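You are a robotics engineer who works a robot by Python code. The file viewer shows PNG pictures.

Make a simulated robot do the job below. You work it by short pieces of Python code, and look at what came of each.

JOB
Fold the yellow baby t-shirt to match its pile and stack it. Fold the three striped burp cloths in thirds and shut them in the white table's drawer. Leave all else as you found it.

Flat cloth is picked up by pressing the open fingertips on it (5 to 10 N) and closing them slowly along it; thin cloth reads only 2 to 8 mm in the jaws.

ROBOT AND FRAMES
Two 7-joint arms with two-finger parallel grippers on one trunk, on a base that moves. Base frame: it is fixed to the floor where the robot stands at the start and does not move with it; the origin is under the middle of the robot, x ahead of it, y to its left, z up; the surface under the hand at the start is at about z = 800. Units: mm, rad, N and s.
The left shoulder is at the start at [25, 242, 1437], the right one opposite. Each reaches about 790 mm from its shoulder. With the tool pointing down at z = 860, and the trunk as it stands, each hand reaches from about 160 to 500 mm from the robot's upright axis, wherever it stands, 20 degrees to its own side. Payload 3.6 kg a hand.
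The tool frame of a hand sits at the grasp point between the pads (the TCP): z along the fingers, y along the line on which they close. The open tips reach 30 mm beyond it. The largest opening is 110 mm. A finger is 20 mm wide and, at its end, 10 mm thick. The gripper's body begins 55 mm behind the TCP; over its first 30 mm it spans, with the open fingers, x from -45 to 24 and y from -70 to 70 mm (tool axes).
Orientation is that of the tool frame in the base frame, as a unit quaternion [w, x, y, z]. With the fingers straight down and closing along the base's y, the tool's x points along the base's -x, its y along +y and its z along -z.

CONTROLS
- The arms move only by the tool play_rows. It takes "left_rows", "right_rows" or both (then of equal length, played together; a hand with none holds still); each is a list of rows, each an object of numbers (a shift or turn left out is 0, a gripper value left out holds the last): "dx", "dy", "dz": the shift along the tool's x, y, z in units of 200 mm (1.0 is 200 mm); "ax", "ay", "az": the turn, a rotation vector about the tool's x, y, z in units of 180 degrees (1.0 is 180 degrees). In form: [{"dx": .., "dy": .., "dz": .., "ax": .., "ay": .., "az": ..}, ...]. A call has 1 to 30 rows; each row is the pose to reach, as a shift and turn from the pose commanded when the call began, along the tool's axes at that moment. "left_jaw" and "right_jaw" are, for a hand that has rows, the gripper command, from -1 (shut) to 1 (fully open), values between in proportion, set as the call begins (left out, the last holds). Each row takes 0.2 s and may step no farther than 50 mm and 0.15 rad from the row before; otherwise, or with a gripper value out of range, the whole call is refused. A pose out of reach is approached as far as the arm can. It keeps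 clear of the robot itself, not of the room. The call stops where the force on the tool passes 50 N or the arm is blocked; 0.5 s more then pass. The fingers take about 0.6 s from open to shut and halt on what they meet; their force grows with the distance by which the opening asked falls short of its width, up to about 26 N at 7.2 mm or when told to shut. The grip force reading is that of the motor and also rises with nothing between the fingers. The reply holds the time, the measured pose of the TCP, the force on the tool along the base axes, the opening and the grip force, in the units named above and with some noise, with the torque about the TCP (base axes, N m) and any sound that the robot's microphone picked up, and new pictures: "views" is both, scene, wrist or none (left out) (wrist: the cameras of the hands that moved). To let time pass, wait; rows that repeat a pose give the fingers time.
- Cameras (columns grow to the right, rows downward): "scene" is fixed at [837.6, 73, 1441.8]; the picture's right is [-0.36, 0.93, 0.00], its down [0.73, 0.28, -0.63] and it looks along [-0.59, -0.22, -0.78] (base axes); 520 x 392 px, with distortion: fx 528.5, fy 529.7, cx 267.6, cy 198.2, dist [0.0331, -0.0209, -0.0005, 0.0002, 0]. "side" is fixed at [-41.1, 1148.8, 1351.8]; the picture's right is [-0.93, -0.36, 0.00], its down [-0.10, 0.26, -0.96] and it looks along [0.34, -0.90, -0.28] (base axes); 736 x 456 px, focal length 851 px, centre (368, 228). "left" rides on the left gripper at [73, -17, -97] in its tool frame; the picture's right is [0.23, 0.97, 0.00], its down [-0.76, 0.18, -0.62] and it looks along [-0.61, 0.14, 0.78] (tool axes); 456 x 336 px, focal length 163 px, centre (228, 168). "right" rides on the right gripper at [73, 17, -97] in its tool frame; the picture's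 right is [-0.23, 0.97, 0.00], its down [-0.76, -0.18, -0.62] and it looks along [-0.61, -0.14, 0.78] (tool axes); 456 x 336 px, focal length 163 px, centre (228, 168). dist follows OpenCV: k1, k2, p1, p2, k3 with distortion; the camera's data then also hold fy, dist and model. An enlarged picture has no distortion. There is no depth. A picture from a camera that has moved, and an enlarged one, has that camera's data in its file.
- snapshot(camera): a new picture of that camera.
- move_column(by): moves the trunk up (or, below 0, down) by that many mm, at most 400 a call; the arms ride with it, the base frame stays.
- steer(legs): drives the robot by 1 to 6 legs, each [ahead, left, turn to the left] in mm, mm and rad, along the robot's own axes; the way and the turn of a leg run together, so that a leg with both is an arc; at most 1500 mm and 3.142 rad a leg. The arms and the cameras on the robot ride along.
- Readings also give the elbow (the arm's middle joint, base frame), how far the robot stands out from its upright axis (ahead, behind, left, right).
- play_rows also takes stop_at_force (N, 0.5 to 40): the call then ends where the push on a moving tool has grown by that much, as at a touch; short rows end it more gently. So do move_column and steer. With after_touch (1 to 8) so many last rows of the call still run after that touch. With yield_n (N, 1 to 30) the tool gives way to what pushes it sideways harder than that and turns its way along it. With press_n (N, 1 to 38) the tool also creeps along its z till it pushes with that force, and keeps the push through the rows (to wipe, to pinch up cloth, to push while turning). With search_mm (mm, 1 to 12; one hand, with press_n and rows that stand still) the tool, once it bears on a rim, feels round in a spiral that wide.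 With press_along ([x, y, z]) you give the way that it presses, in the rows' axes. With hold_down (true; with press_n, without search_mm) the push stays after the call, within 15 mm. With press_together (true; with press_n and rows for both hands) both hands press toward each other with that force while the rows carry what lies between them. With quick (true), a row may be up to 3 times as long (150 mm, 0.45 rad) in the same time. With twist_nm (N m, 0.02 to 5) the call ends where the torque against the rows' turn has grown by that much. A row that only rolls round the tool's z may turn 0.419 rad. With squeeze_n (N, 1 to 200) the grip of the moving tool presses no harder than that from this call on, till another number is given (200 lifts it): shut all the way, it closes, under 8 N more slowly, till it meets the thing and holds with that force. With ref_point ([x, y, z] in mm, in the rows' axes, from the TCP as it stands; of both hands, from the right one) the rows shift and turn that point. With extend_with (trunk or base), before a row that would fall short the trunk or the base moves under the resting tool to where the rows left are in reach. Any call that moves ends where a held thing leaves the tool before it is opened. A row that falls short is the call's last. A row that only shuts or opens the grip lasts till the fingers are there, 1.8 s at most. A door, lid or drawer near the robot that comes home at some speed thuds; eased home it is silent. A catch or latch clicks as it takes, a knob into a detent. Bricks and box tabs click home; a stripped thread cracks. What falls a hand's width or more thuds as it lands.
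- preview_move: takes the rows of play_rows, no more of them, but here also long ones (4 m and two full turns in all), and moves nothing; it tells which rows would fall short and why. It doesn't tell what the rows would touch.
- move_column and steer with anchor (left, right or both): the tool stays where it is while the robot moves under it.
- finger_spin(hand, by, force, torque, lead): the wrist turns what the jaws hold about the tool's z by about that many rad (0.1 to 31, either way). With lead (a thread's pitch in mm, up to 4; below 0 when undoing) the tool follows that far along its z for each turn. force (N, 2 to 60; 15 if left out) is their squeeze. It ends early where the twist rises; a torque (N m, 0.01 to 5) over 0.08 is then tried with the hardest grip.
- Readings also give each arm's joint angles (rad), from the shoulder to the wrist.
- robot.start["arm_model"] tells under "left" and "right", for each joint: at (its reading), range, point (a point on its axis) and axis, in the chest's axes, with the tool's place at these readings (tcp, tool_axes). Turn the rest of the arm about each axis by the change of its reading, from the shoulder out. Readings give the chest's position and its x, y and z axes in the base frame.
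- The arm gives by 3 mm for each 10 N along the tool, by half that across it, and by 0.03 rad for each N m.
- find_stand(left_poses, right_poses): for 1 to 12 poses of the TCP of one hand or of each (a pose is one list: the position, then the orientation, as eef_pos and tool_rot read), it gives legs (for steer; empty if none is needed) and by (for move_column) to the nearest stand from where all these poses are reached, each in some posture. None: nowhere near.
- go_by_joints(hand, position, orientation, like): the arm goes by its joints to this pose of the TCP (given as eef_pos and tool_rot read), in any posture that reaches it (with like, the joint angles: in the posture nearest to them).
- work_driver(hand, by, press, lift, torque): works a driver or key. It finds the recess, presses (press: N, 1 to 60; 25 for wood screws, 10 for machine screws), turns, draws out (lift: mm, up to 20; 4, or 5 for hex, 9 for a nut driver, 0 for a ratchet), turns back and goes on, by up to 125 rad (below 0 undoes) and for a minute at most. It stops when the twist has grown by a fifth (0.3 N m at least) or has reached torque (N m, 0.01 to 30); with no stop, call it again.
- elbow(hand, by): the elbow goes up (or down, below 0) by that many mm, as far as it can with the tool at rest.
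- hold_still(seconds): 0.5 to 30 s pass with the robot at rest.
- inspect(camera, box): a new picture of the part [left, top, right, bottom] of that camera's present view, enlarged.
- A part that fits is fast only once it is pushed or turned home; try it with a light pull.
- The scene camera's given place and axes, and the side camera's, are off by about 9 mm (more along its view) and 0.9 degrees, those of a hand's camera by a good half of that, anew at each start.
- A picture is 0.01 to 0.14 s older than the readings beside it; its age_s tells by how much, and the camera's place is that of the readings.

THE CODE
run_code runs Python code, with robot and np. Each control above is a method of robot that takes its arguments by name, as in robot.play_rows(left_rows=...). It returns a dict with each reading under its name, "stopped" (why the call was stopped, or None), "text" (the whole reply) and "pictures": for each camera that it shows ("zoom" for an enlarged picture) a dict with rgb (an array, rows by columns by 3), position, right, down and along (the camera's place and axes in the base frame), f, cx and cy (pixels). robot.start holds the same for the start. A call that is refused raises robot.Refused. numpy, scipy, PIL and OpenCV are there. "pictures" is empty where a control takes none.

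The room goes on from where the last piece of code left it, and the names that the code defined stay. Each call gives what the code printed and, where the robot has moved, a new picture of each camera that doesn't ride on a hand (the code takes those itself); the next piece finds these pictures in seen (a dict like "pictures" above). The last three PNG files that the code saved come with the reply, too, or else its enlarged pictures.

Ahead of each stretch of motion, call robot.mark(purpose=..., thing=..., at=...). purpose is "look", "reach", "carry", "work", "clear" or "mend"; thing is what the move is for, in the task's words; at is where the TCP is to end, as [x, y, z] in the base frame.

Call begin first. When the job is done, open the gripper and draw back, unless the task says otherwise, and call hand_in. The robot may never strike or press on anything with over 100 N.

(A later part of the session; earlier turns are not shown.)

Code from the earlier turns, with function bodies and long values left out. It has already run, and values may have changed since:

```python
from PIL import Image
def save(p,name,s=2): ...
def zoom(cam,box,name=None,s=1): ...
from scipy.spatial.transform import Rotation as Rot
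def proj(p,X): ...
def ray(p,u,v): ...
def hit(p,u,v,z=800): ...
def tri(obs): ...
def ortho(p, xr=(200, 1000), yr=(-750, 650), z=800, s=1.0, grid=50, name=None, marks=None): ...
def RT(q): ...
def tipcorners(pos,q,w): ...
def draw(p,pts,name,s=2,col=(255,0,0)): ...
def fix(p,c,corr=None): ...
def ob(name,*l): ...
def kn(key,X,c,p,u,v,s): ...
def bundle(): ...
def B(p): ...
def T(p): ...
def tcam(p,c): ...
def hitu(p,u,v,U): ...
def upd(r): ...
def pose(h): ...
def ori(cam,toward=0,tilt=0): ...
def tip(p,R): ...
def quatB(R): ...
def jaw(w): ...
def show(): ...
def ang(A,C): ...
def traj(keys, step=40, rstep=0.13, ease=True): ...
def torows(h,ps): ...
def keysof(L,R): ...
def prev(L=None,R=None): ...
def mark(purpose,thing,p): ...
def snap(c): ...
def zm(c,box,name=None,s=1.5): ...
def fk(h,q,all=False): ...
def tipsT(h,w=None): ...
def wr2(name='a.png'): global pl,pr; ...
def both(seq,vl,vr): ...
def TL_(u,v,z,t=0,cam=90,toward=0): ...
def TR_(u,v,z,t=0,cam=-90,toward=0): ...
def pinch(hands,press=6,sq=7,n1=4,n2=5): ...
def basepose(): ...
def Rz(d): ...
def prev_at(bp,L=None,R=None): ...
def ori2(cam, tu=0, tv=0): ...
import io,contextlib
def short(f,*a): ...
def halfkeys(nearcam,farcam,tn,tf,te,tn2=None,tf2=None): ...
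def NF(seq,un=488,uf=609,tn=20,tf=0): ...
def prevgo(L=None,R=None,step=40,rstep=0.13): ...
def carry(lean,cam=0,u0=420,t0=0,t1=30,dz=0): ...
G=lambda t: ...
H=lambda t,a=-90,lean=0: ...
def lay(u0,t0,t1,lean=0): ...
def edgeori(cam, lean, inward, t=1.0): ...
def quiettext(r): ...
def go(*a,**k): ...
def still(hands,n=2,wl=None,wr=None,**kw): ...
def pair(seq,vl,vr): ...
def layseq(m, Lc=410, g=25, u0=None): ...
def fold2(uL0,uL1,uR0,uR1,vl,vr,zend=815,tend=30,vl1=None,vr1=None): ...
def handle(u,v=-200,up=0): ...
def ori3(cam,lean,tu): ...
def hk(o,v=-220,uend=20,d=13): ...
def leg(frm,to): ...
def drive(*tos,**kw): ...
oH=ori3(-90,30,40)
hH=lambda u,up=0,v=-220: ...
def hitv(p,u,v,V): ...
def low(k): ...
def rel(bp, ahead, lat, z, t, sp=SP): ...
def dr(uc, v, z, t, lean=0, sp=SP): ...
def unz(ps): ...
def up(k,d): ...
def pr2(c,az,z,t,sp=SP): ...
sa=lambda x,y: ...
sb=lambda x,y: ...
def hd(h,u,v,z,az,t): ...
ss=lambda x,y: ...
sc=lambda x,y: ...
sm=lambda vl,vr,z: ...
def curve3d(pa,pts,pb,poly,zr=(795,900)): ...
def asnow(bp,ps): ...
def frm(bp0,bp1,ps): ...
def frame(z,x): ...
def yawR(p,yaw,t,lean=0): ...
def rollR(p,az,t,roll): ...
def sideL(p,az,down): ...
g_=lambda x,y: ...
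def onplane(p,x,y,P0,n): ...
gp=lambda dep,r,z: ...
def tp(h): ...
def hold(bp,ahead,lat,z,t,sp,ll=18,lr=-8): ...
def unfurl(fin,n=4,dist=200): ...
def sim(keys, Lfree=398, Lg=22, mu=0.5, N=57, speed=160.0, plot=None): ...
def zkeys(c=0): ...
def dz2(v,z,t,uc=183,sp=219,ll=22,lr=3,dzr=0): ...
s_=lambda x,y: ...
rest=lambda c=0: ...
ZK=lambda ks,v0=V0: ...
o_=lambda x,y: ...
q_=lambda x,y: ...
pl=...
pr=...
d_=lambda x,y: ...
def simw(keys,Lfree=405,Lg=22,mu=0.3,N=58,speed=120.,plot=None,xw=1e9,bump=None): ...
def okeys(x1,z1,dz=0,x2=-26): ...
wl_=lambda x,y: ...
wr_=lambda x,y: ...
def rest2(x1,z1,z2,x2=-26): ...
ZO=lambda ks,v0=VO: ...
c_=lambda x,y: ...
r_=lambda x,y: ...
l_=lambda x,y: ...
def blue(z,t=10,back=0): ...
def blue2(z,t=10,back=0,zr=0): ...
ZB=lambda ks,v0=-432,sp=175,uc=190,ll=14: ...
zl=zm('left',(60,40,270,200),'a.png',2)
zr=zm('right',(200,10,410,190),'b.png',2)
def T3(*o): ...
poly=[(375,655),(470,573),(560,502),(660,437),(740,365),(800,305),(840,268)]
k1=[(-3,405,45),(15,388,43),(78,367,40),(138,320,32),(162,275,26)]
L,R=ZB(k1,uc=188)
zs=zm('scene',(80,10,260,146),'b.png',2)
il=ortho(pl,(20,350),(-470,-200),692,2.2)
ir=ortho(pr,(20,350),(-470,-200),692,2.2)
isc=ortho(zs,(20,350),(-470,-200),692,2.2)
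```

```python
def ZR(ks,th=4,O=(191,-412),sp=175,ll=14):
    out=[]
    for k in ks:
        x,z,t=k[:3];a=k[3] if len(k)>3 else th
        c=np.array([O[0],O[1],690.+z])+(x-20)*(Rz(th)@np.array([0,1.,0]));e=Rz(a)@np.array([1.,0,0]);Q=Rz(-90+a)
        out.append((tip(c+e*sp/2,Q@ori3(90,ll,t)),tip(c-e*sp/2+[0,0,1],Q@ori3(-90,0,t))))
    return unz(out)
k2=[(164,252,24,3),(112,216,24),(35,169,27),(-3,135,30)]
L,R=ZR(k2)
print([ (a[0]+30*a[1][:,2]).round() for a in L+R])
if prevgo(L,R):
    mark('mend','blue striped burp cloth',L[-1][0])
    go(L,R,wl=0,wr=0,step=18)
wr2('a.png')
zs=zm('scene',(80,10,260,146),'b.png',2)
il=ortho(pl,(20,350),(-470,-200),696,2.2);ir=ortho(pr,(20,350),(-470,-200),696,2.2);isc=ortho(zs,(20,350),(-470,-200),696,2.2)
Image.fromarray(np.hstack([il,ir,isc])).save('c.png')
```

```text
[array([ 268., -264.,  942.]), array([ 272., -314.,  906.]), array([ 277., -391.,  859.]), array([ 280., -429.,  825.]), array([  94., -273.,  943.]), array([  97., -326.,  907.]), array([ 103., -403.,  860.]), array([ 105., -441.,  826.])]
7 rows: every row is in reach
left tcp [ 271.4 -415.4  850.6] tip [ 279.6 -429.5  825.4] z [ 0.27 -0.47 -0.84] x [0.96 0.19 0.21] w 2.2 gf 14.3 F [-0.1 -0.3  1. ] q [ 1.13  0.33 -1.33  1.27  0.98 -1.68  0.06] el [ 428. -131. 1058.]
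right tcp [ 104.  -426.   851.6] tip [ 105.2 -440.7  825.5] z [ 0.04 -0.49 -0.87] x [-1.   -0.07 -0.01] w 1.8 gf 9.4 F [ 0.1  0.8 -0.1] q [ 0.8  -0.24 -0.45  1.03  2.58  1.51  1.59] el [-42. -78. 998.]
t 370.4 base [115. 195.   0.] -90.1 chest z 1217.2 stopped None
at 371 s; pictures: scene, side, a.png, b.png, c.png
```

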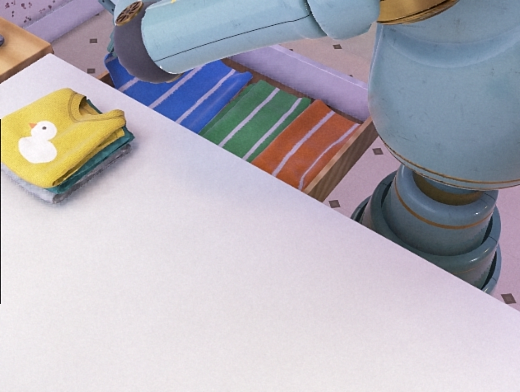

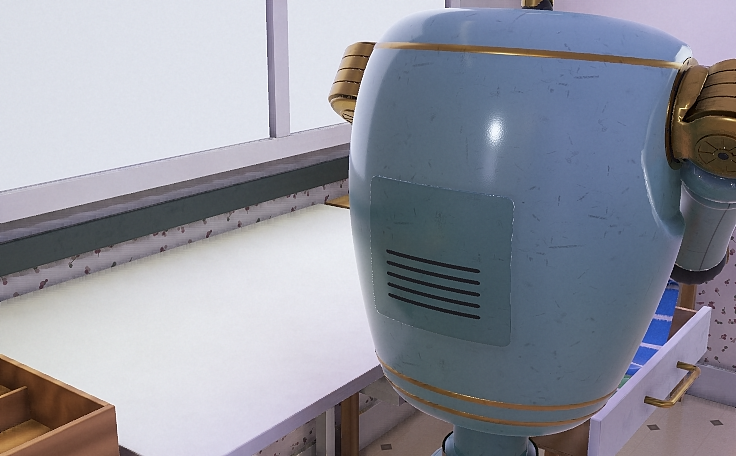

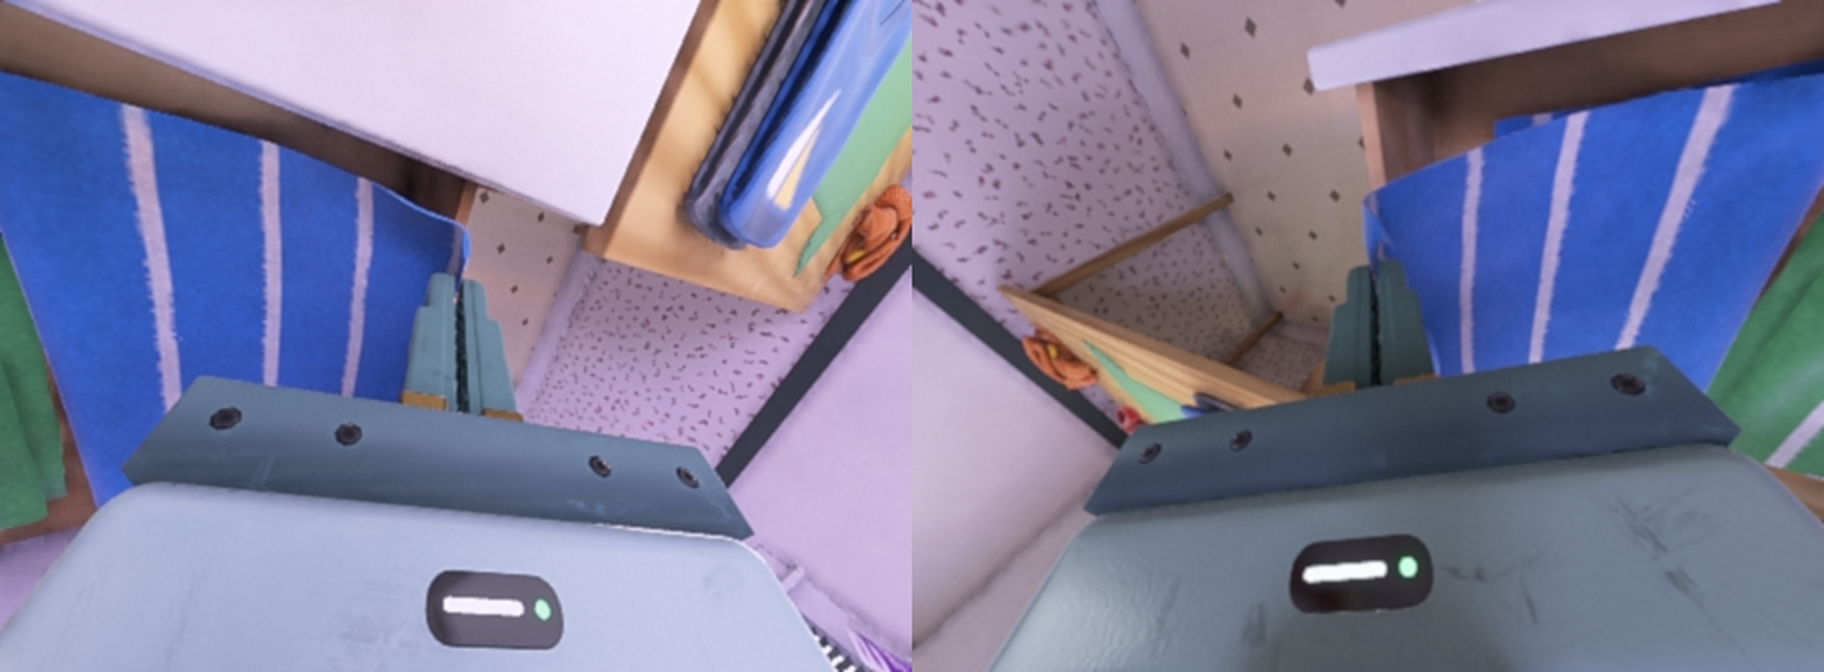

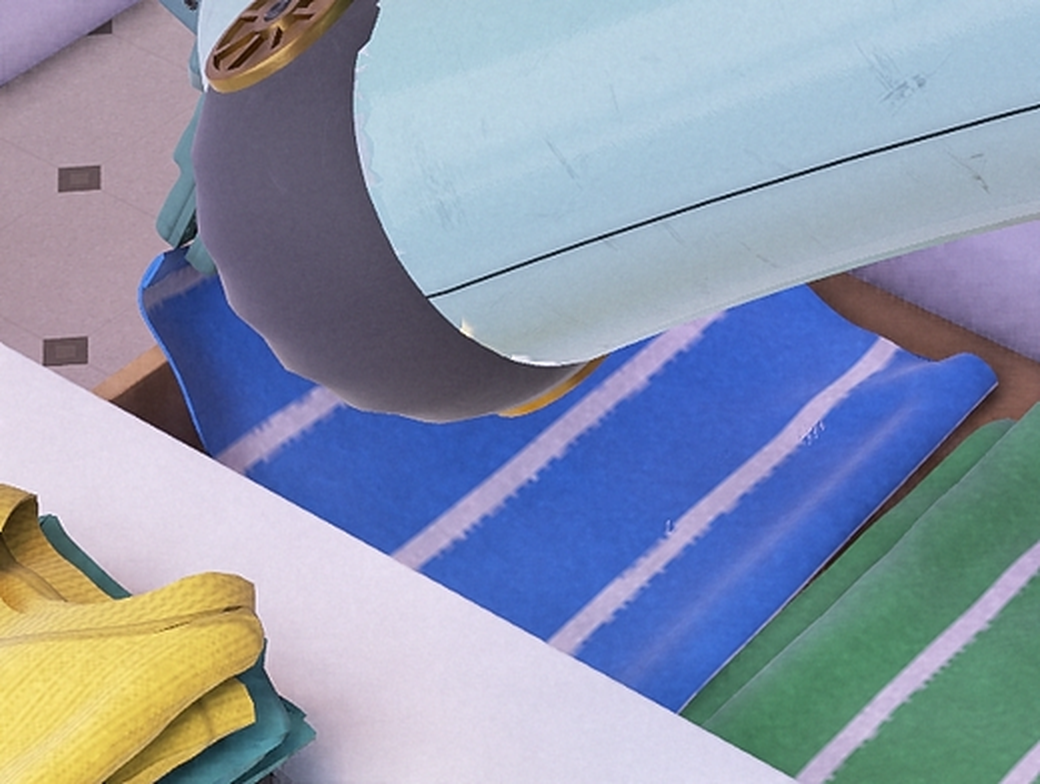

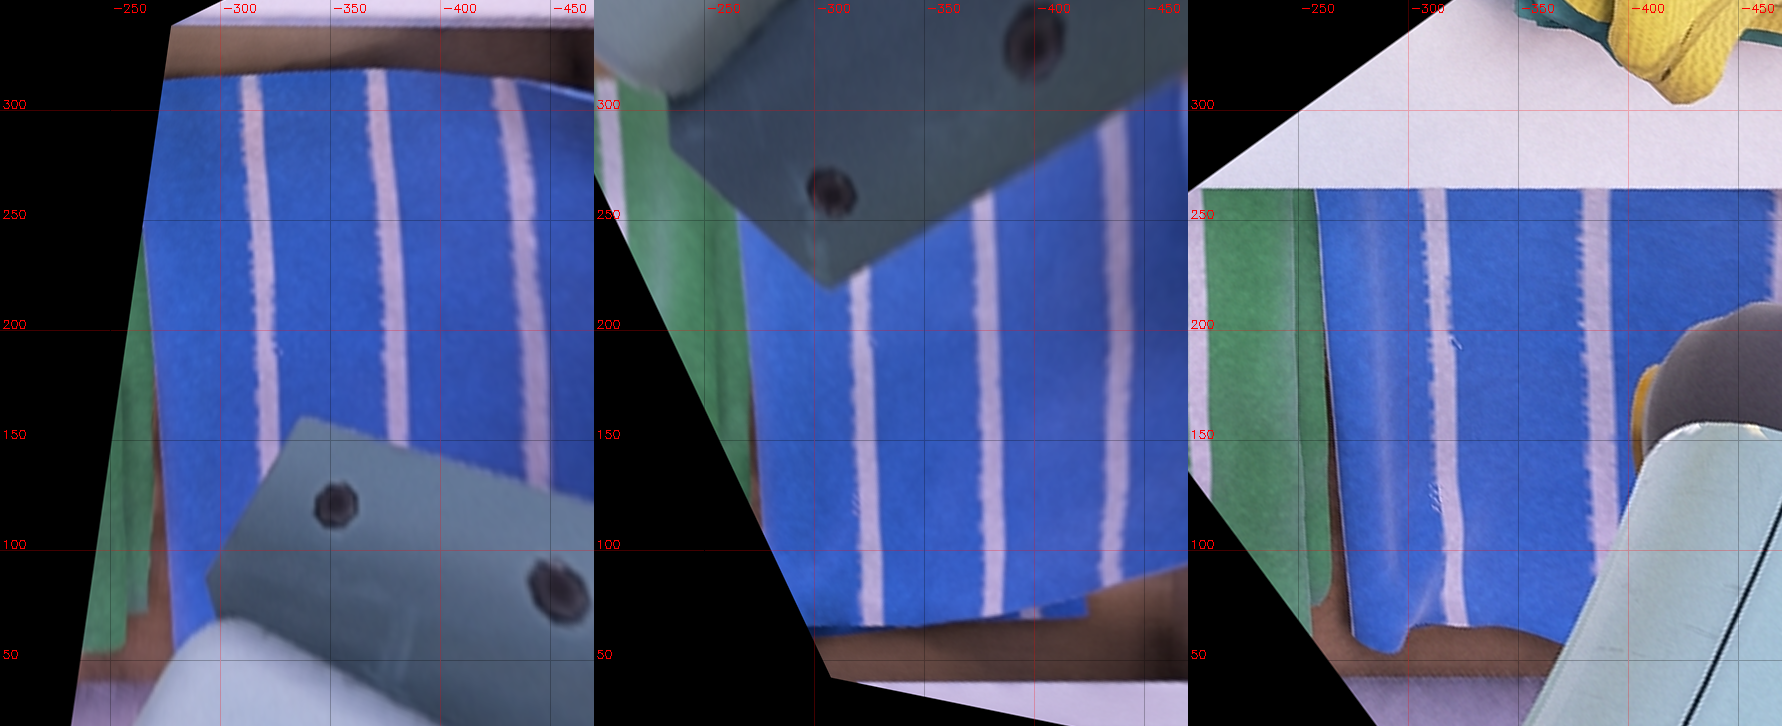

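```python
pre=[(0,425,45)]+[k[:3] for k in k1+k2]
for last in ([(-11,126,31),(4,109,31),(64,80,30),(112,51,30),(133,29,32)],
             [(-5,127,30),(12,113,30),(70,86,30),(115,54,30),(135,29,32)],
             [(0,126,29),(22,113,28),(76,88,28),(118,56,29),(138,29,32)]):
    for Lg in (18,24):
        o=sim(pre+last,Lfree=393,Lg=Lg,speed=90.)
        print(Lg,o[:3])
```

```text
18 ('edge 8', [(140, 144), (266, 28)], 'top -0')
24 ('edge 8', [(140, 139), (266, 28)], 'top -0')
18 ('edge 8', [(140, 143), (266, 28)], 'top -0')
24 ('edge 8', [(133, 138), (259, 28)], 'top -0')
18 ('edge 8', [(140, 142), (266, 29)], 'top -0')
24 ('edge 8', [(133, 137), (259, 28)], 'top -0')
at 371 s; pictures: none, as the robot has not moved
```

```python
pre2=[(12,425,45),(9,405,45),(27,388,43),(92,367,40),(155,318,32),(182,270,26),(184,244,24),(125,208,24),(40,167,27),(-3,135,30)]
for last in ([(-11,126,31),(4,109,31),(64,80,30),(112,51,30),(140,29,32)],
             [(-13,120,31),(-2,100,31),(56,76,30),(108,50,30),(136,29,32)],
             [(-12,115,31),(0,94,31),(55,70,30),(105,47,30),(132,29,32)]):
    for Lg in (18,24):
        o=sim(pre2+last,Lfree=393,Lg=Lg,speed=90.,N=72,plot='a.png')
        print(Lg,o[:3])
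```

```text
18 ('edge 25', [(132, 155), (265, 34)], 'top -0')
24 ('edge 25', [(127, 148), (260, 32)], 'top -0')
18 ('edge 25', [(132, 155), (271, 32)], 'top -0')
24 ('edge 25', [(127, 148), (265, 30)], 'top -0')
18 ('edge 25', [(132, 154), (271, 29)], 'top -0')
24 ('edge 25', [(127, 148), (265, 27)], 'top -0')
at 371 s; pictures: a.png
```

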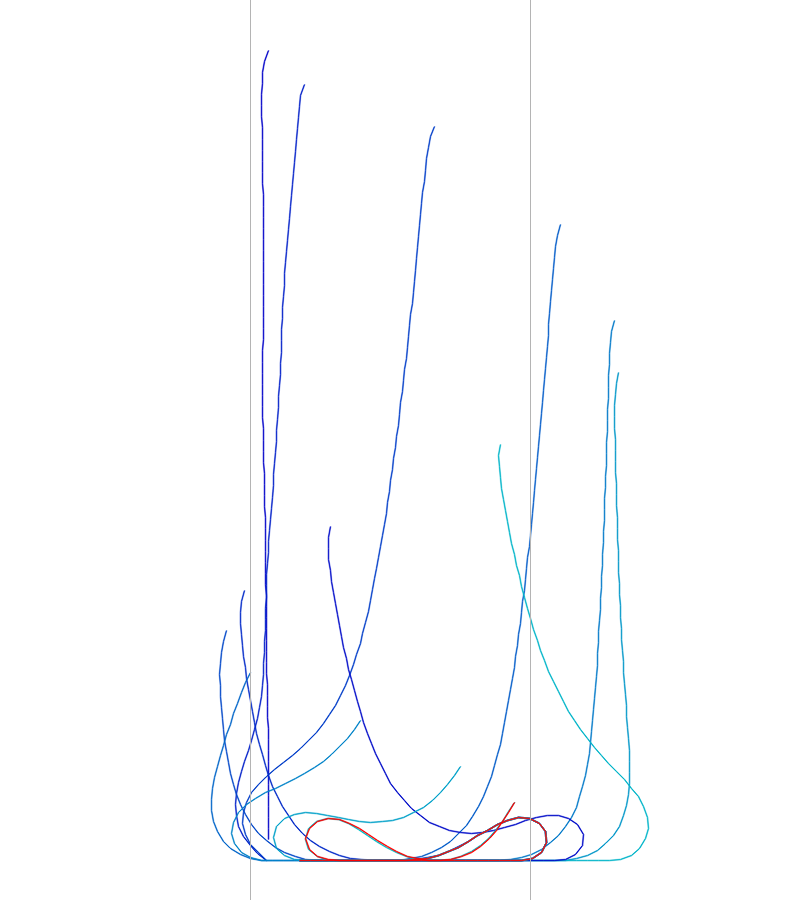

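```python
k3=[(-10,123,31),(3,105,31),(60,78,30),(106,50,30),(127,28,32)]
L,R=ZR(k3,ll=15)
for p,M in L[-2:]: print('cam',(p+M@np.array([73,-17,-97.])).round(),'tip',(p+30*M[:,2]).round())
for p,M in R[-1:]: print('cam',(p+M@np.array([73,17,-97.])).round(),'tip',(p+30*M[:,2]).round())
if prevgo(L,R):
    mark('mend','blue striped burp cloth',L[-1][0])
    go(L,R,wl=0,wr=0,step=18)
wr2('a.png')
zs=zm('scene',(80,10,260,146),'b.png',2)
il=ortho(pl,(20,350),(-470,-200),698,2.2);ir=ortho(pr,(20,350),(-470,-200),698,2.2)
Image.fromarray(np.hstack([il,ir])).save('c.png')
```

```text
cam [ 304. -232.  854.] tip [ 272. -320.  740.]
cam [ 302. -207.  829.] tip [ 271. -299.  718.]
cam [  18. -235.  818.] tip [  96. -311.  719.]
6 rows: every row is in reach
left tcp [ 261.7 -284.7  742.2] tip [ 270.7 -299.5  717.7] z [ 0.3  -0.49 -0.82] x [0.95 0.21 0.22] w 2.2 gf 14.6 F [ 0.2 -0.3  0.8] q [ 0.84  0.4  -1.47  1.52  0.72 -1.74  0.42] el [450. -70. 993.]
right tcp [  94.1 -295.9  743.8] tip [  95.1 -311.9  718.4] z [ 0.03 -0.53 -0.85] x [-1.   -0.07  0.  ] w 1.8 gf 9.0 F [ 0.1  0.5 -0.3] q [ 0.32 -0.12 -0.58  1.39  2.47  1.35  1.78] el [-75.  46. 918.]
t 373.9 base [115. 195.   0.] -90.1 chest z 1217.5 stopped None
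at 374 s; pictures: scene, side, a.png, b.png, c.png
```

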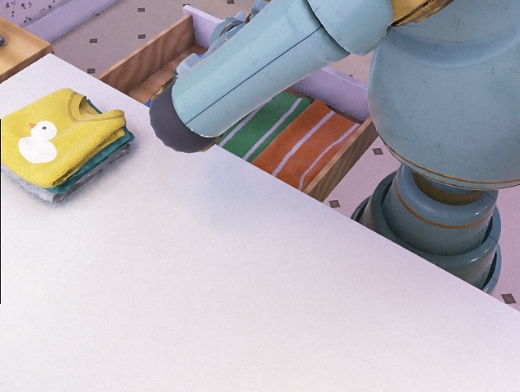

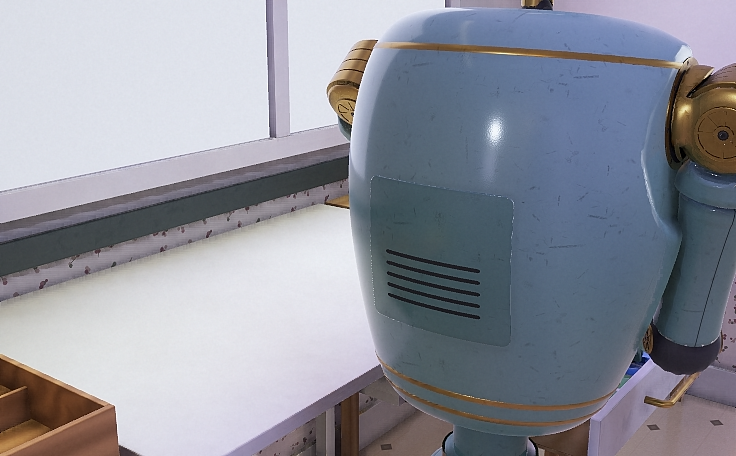

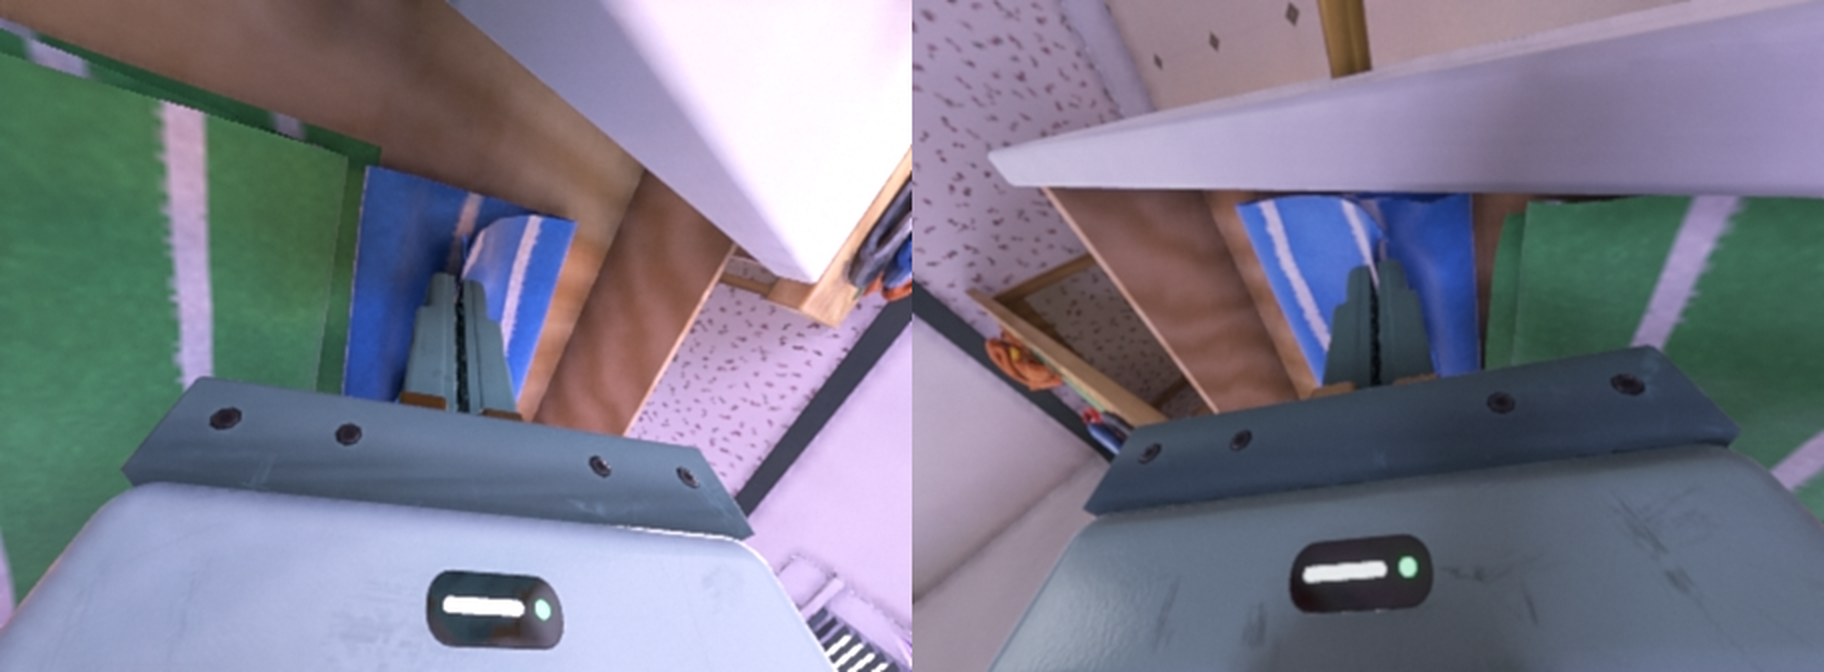

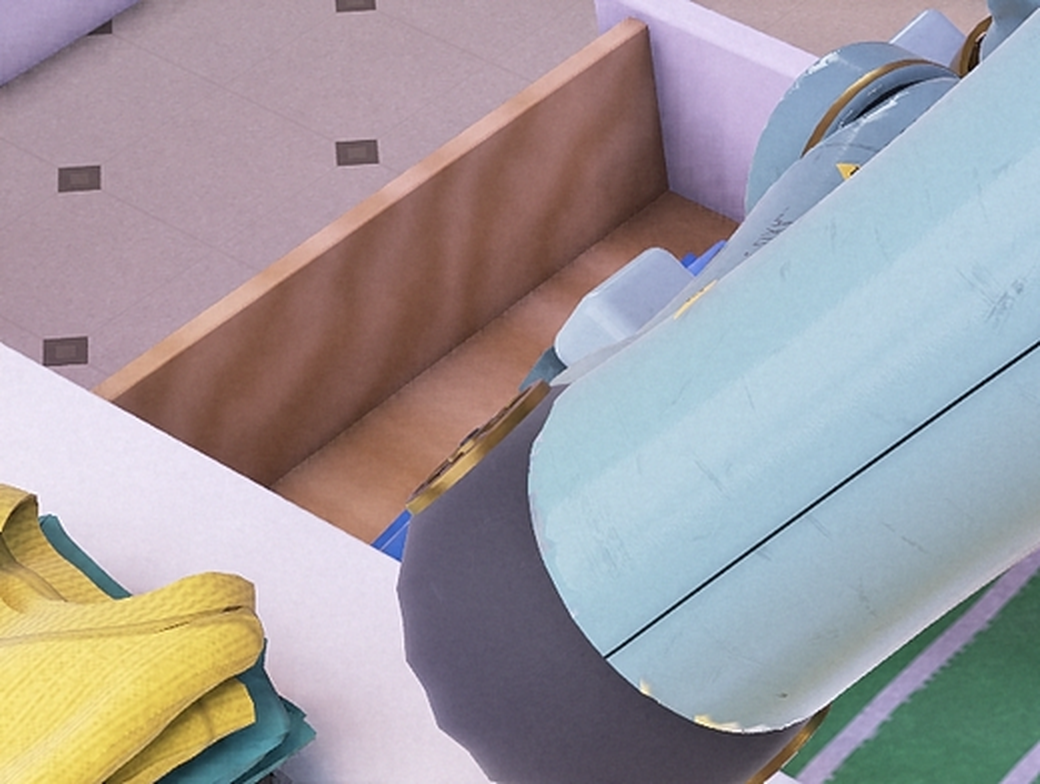

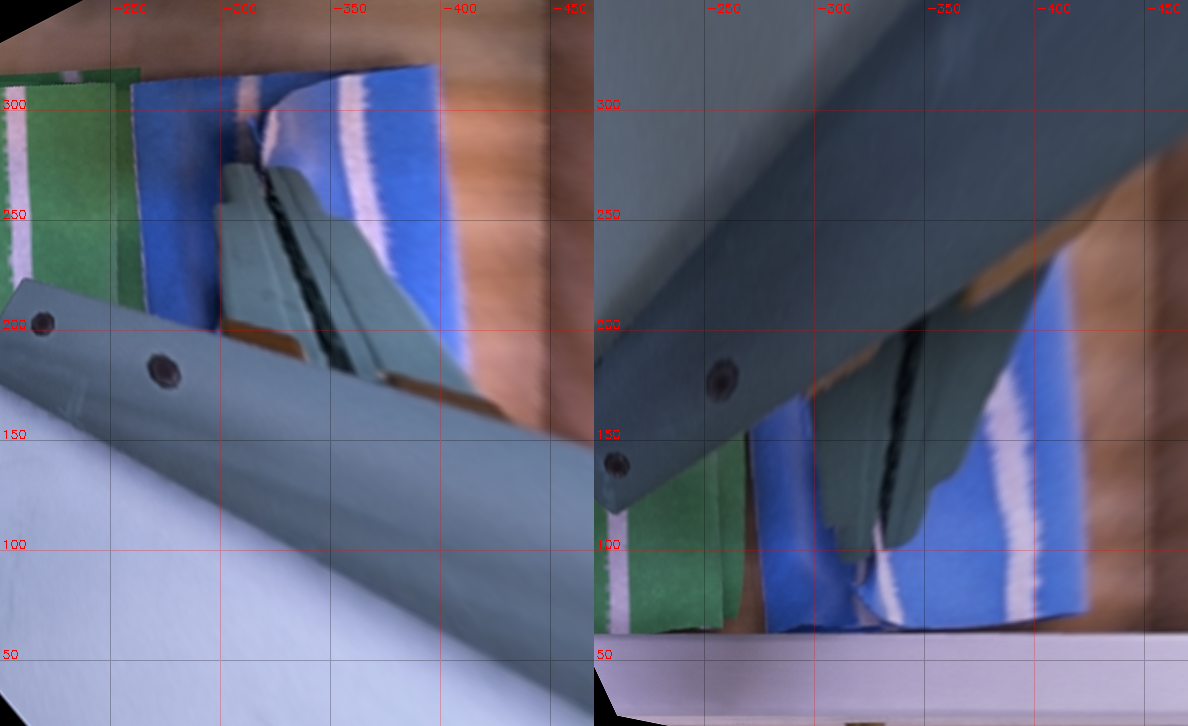

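```python
show()
L,R=ZR([(137,26,32,2)],ll=15)
L2,R2=ZR([(152,31,30,2),(171,46,24,2),(168,125,14,1)],ll=15)
if prevgo(L+L2,R+R2):
    mark('mend','blue striped burp cloth',L[-1][0])
    go(L,R,wl=0,wr=0,step=12,quiet=True)
    mark('clear','blue striped burp cloth',L2[-1][0])
    still(['left','right'],n=2,wl=24,wr=24)
    go(L2,R2,step=[14,18,35])
wr2('a.png')
zs=zm('scene',(80,10,260,146),'b.png',2)
il=ortho(pl,(20,350),(-470,-200),698,2.2);ir=ortho(pr,(20,350),(-470,-200),698,2.2)
Image.fromarray(np.hstack([il,ir])).save('c.png')
```

```text
left tcp [ 261.7 -284.7  742.2] tip [ 270.7 -299.5  717.7] z [ 0.3  -0.49 -0.82] x [0.95 0.21 0.22] w 2.2 gf 14.6 F [ 0.2 -0.3  0.8] q [ 0.84  0.4  -1.47  1.52  0.72 -1.74  0.42] el [450. -70. 993.]
right tcp [  94.1 -295.9  743.8] tip [  95.1 -311.9  718.4] z [ 0.03 -0.53 -0.85] x [-1.   -0.07  0.  ] w 1.8 gf 9.0 F [ 0.1  0.5 -0.3] q [ 0.32 -0.12 -0.58  1.39  2.47  1.35  1.78] el [-75.  46. 918.]
t 373.9 base [115. 195.   0.] -90.1 chest z 1217.5 stopped None
5 rows: every row is in reach
left tcp [ 260.6 -255.2  842.8] tip [ 268.5 -262.1  814.7] z [ 0.26 -0.23 -0.94] x [0.96 0.08 0.25] w 24.5 gf 0.1 F [ 0.3 -0.2  0.3] q [ 0.97  0.48 -1.31  1.8   1.4  -2.22  0.45] el [ 475.  -92. 1029.]
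right tcp [  92.8 -258.6  845.5] tip [  93.  -265.8  816.4] z [ 0.01 -0.24 -0.97] x [-1.   -0.02 -0.  ] w 23.8 gf 0.0 F [-0.   0.5 -0.1] q [ 0.51 -0.06 -0.68  1.66  2.37  2.28  1.42] el [-91.  -9. 937.]
t 377.4 base [115. 195.   0.] -90.1 chest z 1217.7 stopped None
at 377 s; pictures: scene, side, a.png, b.png, c.png
```

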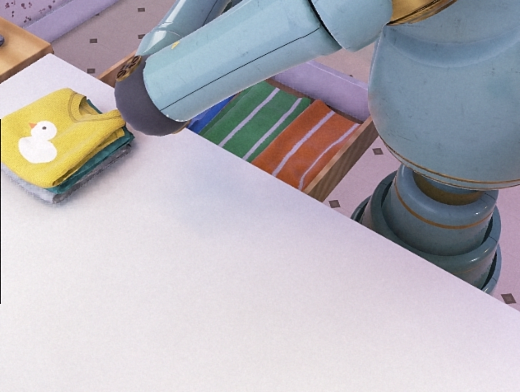

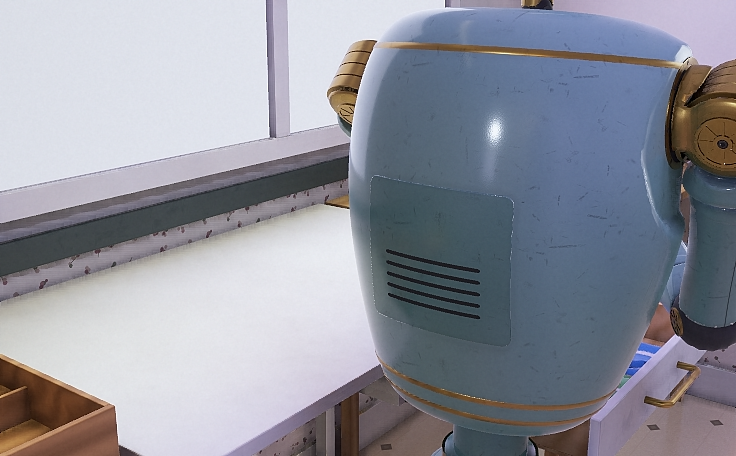

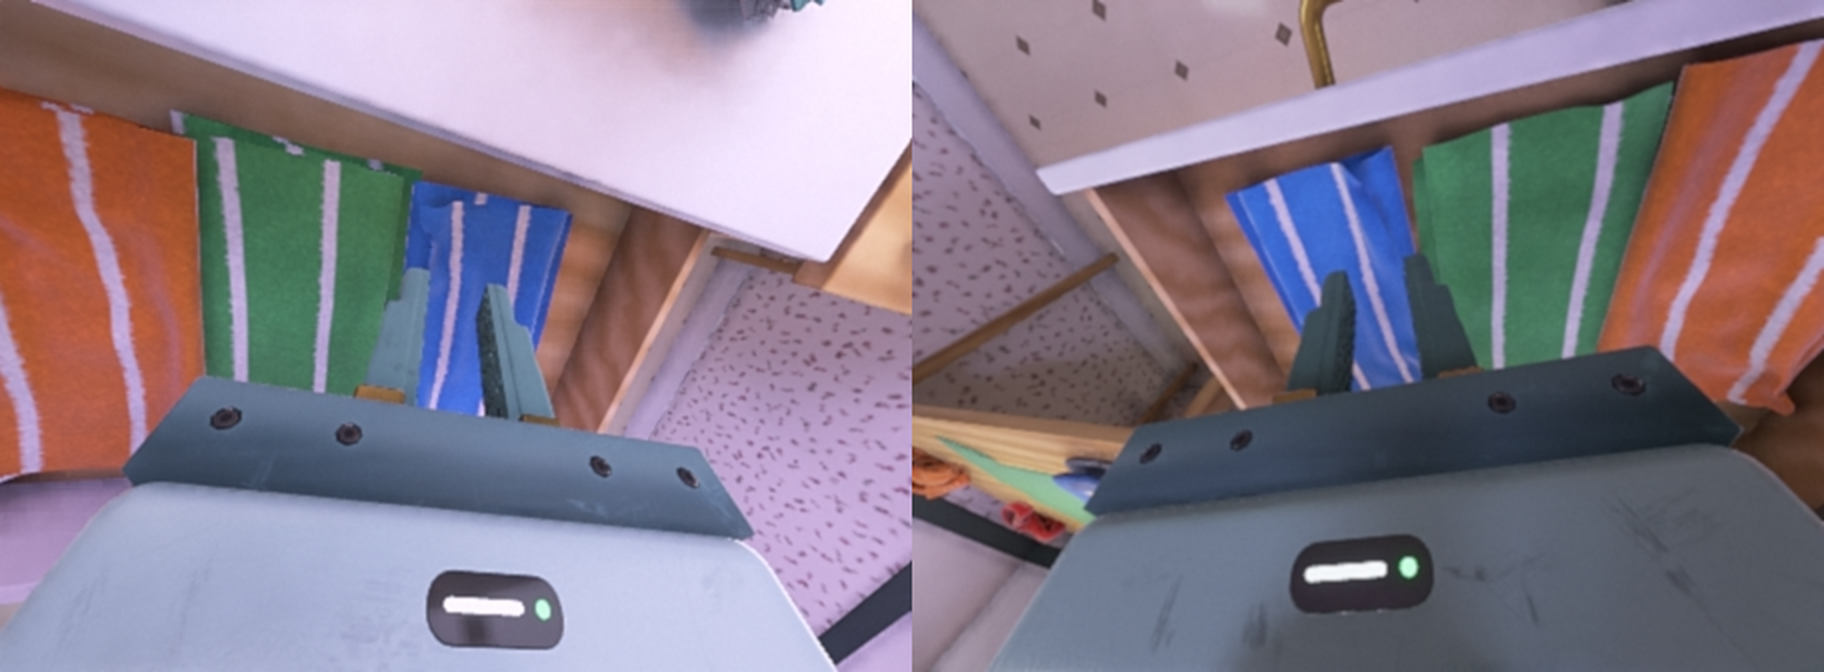

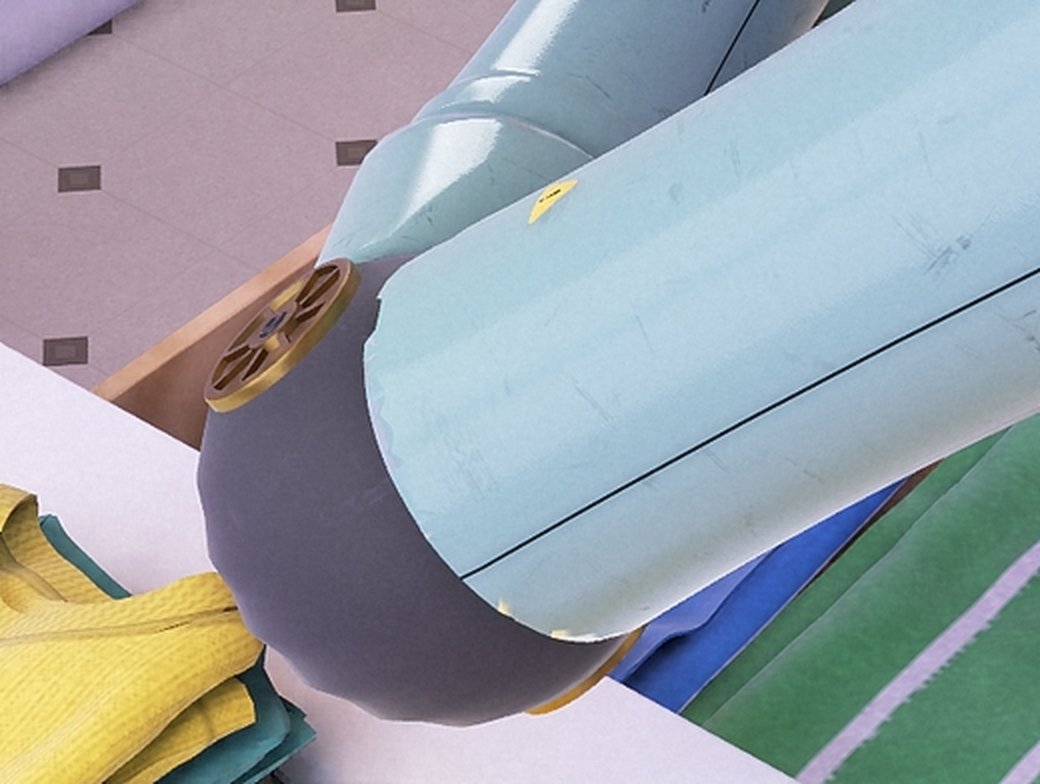

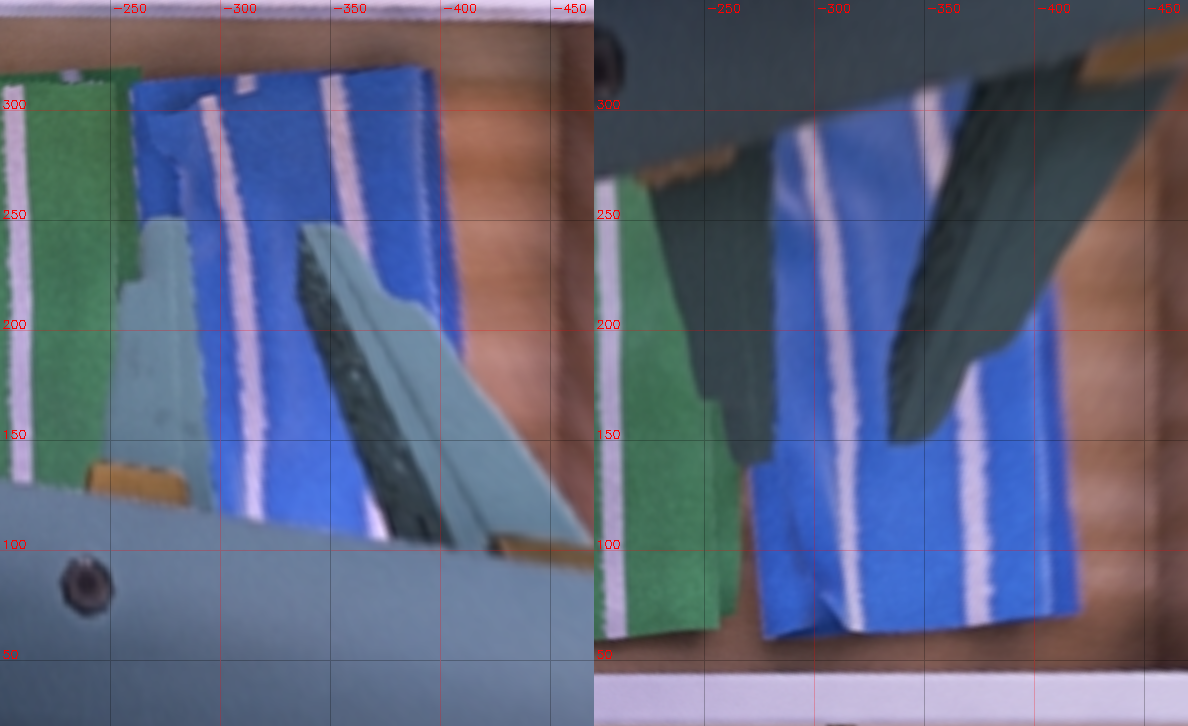

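```python
zl=zm('left',(180,75,310,171),'a.png',1.8)
zr=zm('right',(140,60,280,163),'b.png',1.8)
print(oH.round(2), hH(-16,42))
for h in ('left','right'):
    print(h,[np.round(j['range'],2).tolist() for j in robot.start['arm_model'][h]['joints']] if 'joints' in robot.start['arm_model'][h] else robot.start['arm_model'][h])
```

```text
[[-0.32 -0.77  0.56]
 [-0.87 -0.   -0.5 ]
 [ 0.38 -0.64 -0.66]] (array([ -46.62, -192.5 ,  762.49]), array([[-0.32, -0.77,  0.56],
       [-0.87, -0.  , -0.5 ],
       [ 0.38, -0.64, -0.66]]))
left {'at': [0.79762, 0.37594, -1.31528, 1.79193, 1.52664, -2.03174, 1.96943], 'range': [[-1.15192, 2.96706], [-0.40143, 2.56563], [-2.56563, 2.56563], [0.03491, 2.51327], [-2.86234, 2.86234], [-2.86234, 2.86234], [-3.00197, 3.00197]], 'point': [[19.5, 173.7, 0.2], [19.5, 241.7, 0.2], [81.8, 276.1, -60.5], [239.9, 330.1, -204.3], [286.8, 246.4, -216.1], [340.5, 58.7, -201.0], [341.3, 59.2, -256.0]], 'axis': [[0.0, -1.0, 0.0], [0.6981, 0.0, 0.716], [-0.6659, -0.3672, 0.6494], [-0.609, -0.2351, -0.7575], [-0.2743, 0.9586, -0.077], [-0.8043, 0.3313, 0.4933], [-0.0129, -0.0103, 0.9999]], 'slides': [False, False, False, False, False, False, False], 'tcp': [343.0, 60.6, -391.0], 'tool_axes': [[-0.9999, 0.0004, -0.0129], [0.0003, 0.9999, 0.0103], [0.0129, 0.0103, -0.9999]]}
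right {'at': [0.17366, -0.12182, 0.25011, 1.56626, 2.28568, 2.07816, 2.18219], 'range': [[-1.15192, 2.96706], [-0.40143, 2.56563], [-2.56563, 2.56563], [0.03491, 2.51327], [-2.86234, 2.86234], [-2.86234, 2.86234], [-3.00197, 3.00197]], 'point': [[19.5, -173.6, 0.3], [19.5, -241.7, 0.3], [35.6, -230.3, -91.2], [101.1, -210.9, -300.7], [194.5, -229.9, -316.9], [382.5, -277.9, -290.8], [383.7, -277.7, -345.8]], 'axis': [[0.0, -1.0, 0.0], [-0.9849, 0.0, -0.1731], [0.1718, 0.1216, -0.9776], [-0.2234, -0.9617, -0.1589], [0.9602, -0.2451, 0.1336], [0.7166, 0.5035, -0.4827], [0.0214, 0.0045, -0.9998]], 'slides': [False, False, False, False, False, False, False], 'tcp': [386.6, -277.1, -480.7], 'tool_axes': [[-0.9998, -0.006, -0.0214], [-0.0061, 1.0, 0.0044], [0.0214, 0.0045, -0.9998]]}
at 377 s; pictures: a.png, b.png
```

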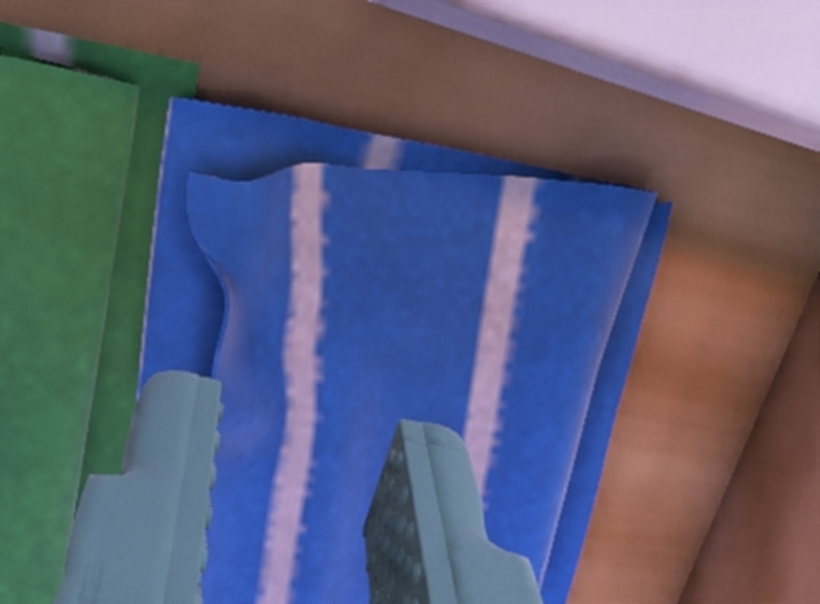

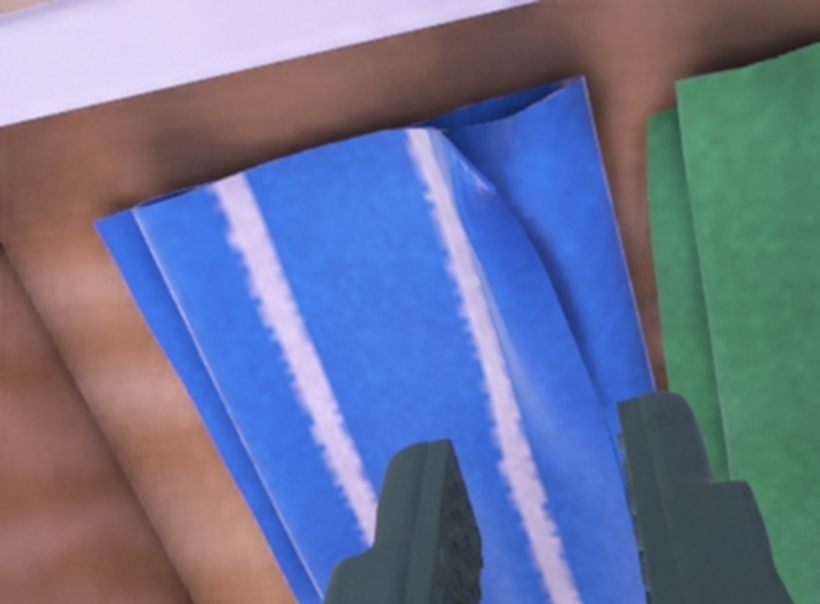

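```python
def s_(L,R): return short(prev,L,R)
Lp=tip((420,-60,930),Rz(-90)@ori3(90,5,10))
print('left park',s_([Lp],None))
def pushO(lean,tv,roll=0):
    z=np.array([np.sin(np.radians(lean))*np.cos(np.radians(tv)),-np.sin(np.radians(tv)),-np.cos(np.radians(lean))*np.cos(np.radians(tv))])
    x=np.array([-1.,0,0]);x=x-z*(x@z);x/=np.linalg.norm(x)
    return np.stack([x,np.cross(z,x),z],1)@Rot.from_euler('z',roll,degrees=True).as_matrix()
for v in (-110,-200):
  for lean,tv,roll in ((35,25,0),(40,30,0),(40,30,-30),(40,30,30)):
    M=pushO(lean,tv,roll)
    ks_=[tip((0,v,810),M),tip((5,v,745),M)]+[tip((u,v,745),M) for u in (100,180,260,300,345)]
    print(v,lean,tv,roll,M[:,0].round(2),s_([Lp]*len(ks_),ks_))
for v in (-180,-220):
    ks_=[tip((-20,v,830),oH),hH(-16,42,v),hH(-16,0,v)]+[hH(u,0,v) for u in (60,140,220,270,306)]
    print('grip',v,s_([Lp]*len(ks_),ks_))
```

```text
left park left hand would fall short: row 1 (row 1: joint 4 at its end (1 is at the shoulder); short by 93.0 mm and 0.07 rad; the last pose is in reach with the trunk moved by 100.0 mm
-110 35 25 0 [-0.85 -0.26 -0.45] left hand would fall short: row 1, 2, 3, 4, 5, 6, 7 (row 1: joint 4 at its end (1 is at the shoulder); short by 93.0 mm and 0.07 rad; the last pose is in reach with the trunk moved by 100.0 mm | right hand would fall short: row 1, 2, 3, 4, 5 (row 1: the arm would meet the robot's body; short by 42.0 mm and 0.14 rad
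-110 40 30 0 [-0.83 -0.34 -0.44] left hand would fall short: row 1, 2, 3, 4, 5, 6, 7 (row 1: joint 4 at its end (1 is at the shoulder); short by 93.0 mm and 0.07 rad; the last pose is in reach with the trunk moved by 100.0 mm | right hand would fall short: row 1, 2, 3, 4, 5 (row 1: the arm would meet the robot's body; short by 59.0 mm and 0.209 rad
-110 40 30 -30 [-0.72 -0.69 -0.08] left hand would fall short: row 1, 2, 3, 4, 5, 6, 7 (row 1: joint 4 at its end (1 is at the shoulder); short by 92.0 mm and 0.052 rad; the last pose is in reach with the trunk moved by 100.0 mm | right hand would fall short: row 1, 2, 3, 4, 5 (row 1: the arm would meet the robot's body; short by 60.0 mm and 0.279 rad
-110 40 30 30 [-0.72  0.11 -0.69] left hand would fall short: row 1, 2, 3, 4, 5, 6, 7 (row 1: joint 4 at its end (1 is at the shoulder); short by 93.0 mm and 0.07 rad; the last pose is in reach with the trunk moved by 100.0 mm | right hand would fall short: row 1, 2, 3, 4, 5, 6, 7 (row 1: the arm would meet the robot's body; short by 62.0 mm and 0.262 rad
-200 35 25 0 [-0.85 -0.26 -0.45] left hand would fall short: row 1, 2, 3, 4, 5, 6, 7 (row 1: joint 4 at its end (1 is at the shoulder); short by 93.0 mm and 0.07 rad; the last pose is in reach with the trunk moved by 100.0 mm | right hand would fall short: row 1, 2, 3, 4, 5, 6, 7 (row 1: the arm would meet the robot's body; short by 30.0 mm and 0.14 rad
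-200 40 30 0 [-0.83 -0.34 -0.44] left hand would fall short: row 1, 2, 3, 4, 5, 6, 7 (row 1: joint 4 at its end (1 is at the shoulder); short by 93.0 mm and 0.07 rad; the last pose is in reach with the trunk moved by 100.0 mm | right hand would fall short: row 1, 2, 3, 4, 5, 6, 7 (row 1: the arm would meet the robot's body; short by 41.0 mm and 0.227 rad
-200 40 30 -30 [-0.72 -0.69 -0.08] left hand would fall short: row 1, 2, 3, 4, 5, 6, 7 (row 1: joint 4 at its end (1 is at the shoulder); short by 92.0 mm and 0.052 rad; the last pose is in reach with the trunk moved by 100.0 mm | right hand would fall short: row 1, 2, 3, 4, 5, 6, 7 (row 1: the arm would meet the robot's body; short by 40.0 mm and 0.297 rad
-200 40 30 30 [-0.72  0.11 -0.69] left hand would fall short: row 1, 2, 3, 4, 5, 6, 7 (row 1: joint 4 at its end (1 is at the shoulder); short by 93.0 mm and 0.07 rad; the last pose is in reach with the trunk moved by 100.0 mm | right hand would fall short: row 1, 2, 3, 4, 5, 6, 7 (row 1: the arm would meet the robot's body; short by 43.0 mm and 0.262 rad
grip -180 left hand would fall short: row 1, 2, 3, 4, 5, 6, 7, 8 (row 1: joint 4 at its end (1 is at the shoulder); short by 93.0 mm and 0.052 rad; the last pose is in reach with the trunk moved by 100.0 mm | right hand would fall short: row 1, 2, 3, 4, 5, 6, 7, 8 (row 1: the arm would meet the robot's body; short by 47.0 mm and 0.419 rad
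grip -220 left hand would fall short: row 1, 2, 3, 4, 5, 6, 7, 8 (row 1: joint 4 at its end (1 is at the shoulder); short by 93.0 mm and 0.052 rad; the last pose is in reach with the trunk moved by 100.0 mm | right hand would fall short: row 1, 2, 3, 4, 5, 6, 7, 8 (row 1: the arm would meet the robot's body; short by 42.0 mm and 0.419 rad
at 377 s; pictures: scene, side
```

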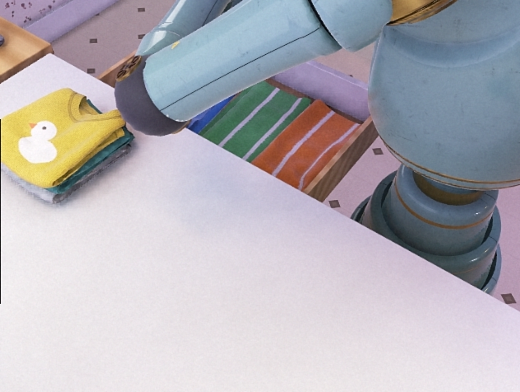

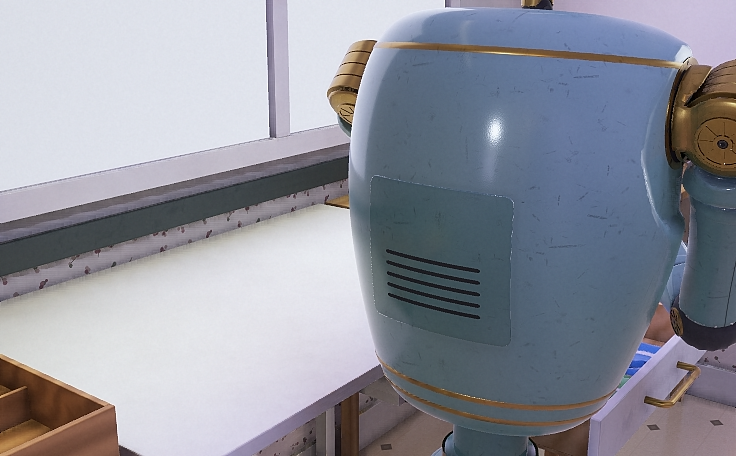

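```python
import re
def pv(L,R):
    b=io.StringIO()
    with contextlib.redirect_stdout(b): ok=prevgo(L,R)
    return b.getvalue().strip().replace('(1 is at the shoulder)','')[:330]
for p,t in (((420,-200,950),20),((480,-200,960),25),((520,-150,960),20),((560,-120,960),15),((450,-280,980),30)):
    print('L',p,pv([tip((300,-255,900),Rz(-90)@ori3(90,10,16)),tip(p,Rz(-90)@ori3(90,8,t))],None))
for v in (-110,-220,-320):
  for lean0,tv in ((8,10),(15,20)):
    ks_=[tip((20,v*0.5-133,820),pushO(lean0*0.6,tv)),tip((-5,v,800),pushO(lean0,tv)),tip((5,v,745),pushO(lean0,tv)),tip((100,v,745),pushO(lean0+8,tv+3))]
    print(v,lean0,tv,pv(None,ks_))
```

```text
L (420, -200, 950) 7 rows: every row is in reach
L (480, -200, 960) 9 rows: every row is in reach
L (520, -150, 960) 11 rows: every row is in reach
L (560, -120, 960) 13 rows: every row is in reach
L (450, -280, 980) 8 rows: every row is in reach
-110 8 10 10 rows: every row is in reach
-110 15 20 10 rows: every row is in reach
-220 8 10 8 rows: every row is in reach
-220 15 20 8 rows: every row is in reach
-320 8 10 8 rows: every row is in reach
-320 15 20 8 rows: right hand would fall short: row 7, 8 (row 7: the arm would meet the robot's body; short by 4.0 mm and 0.0 rad; another posture of the arm reaches the last pose
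at 377 s; pictures: scene, side
```

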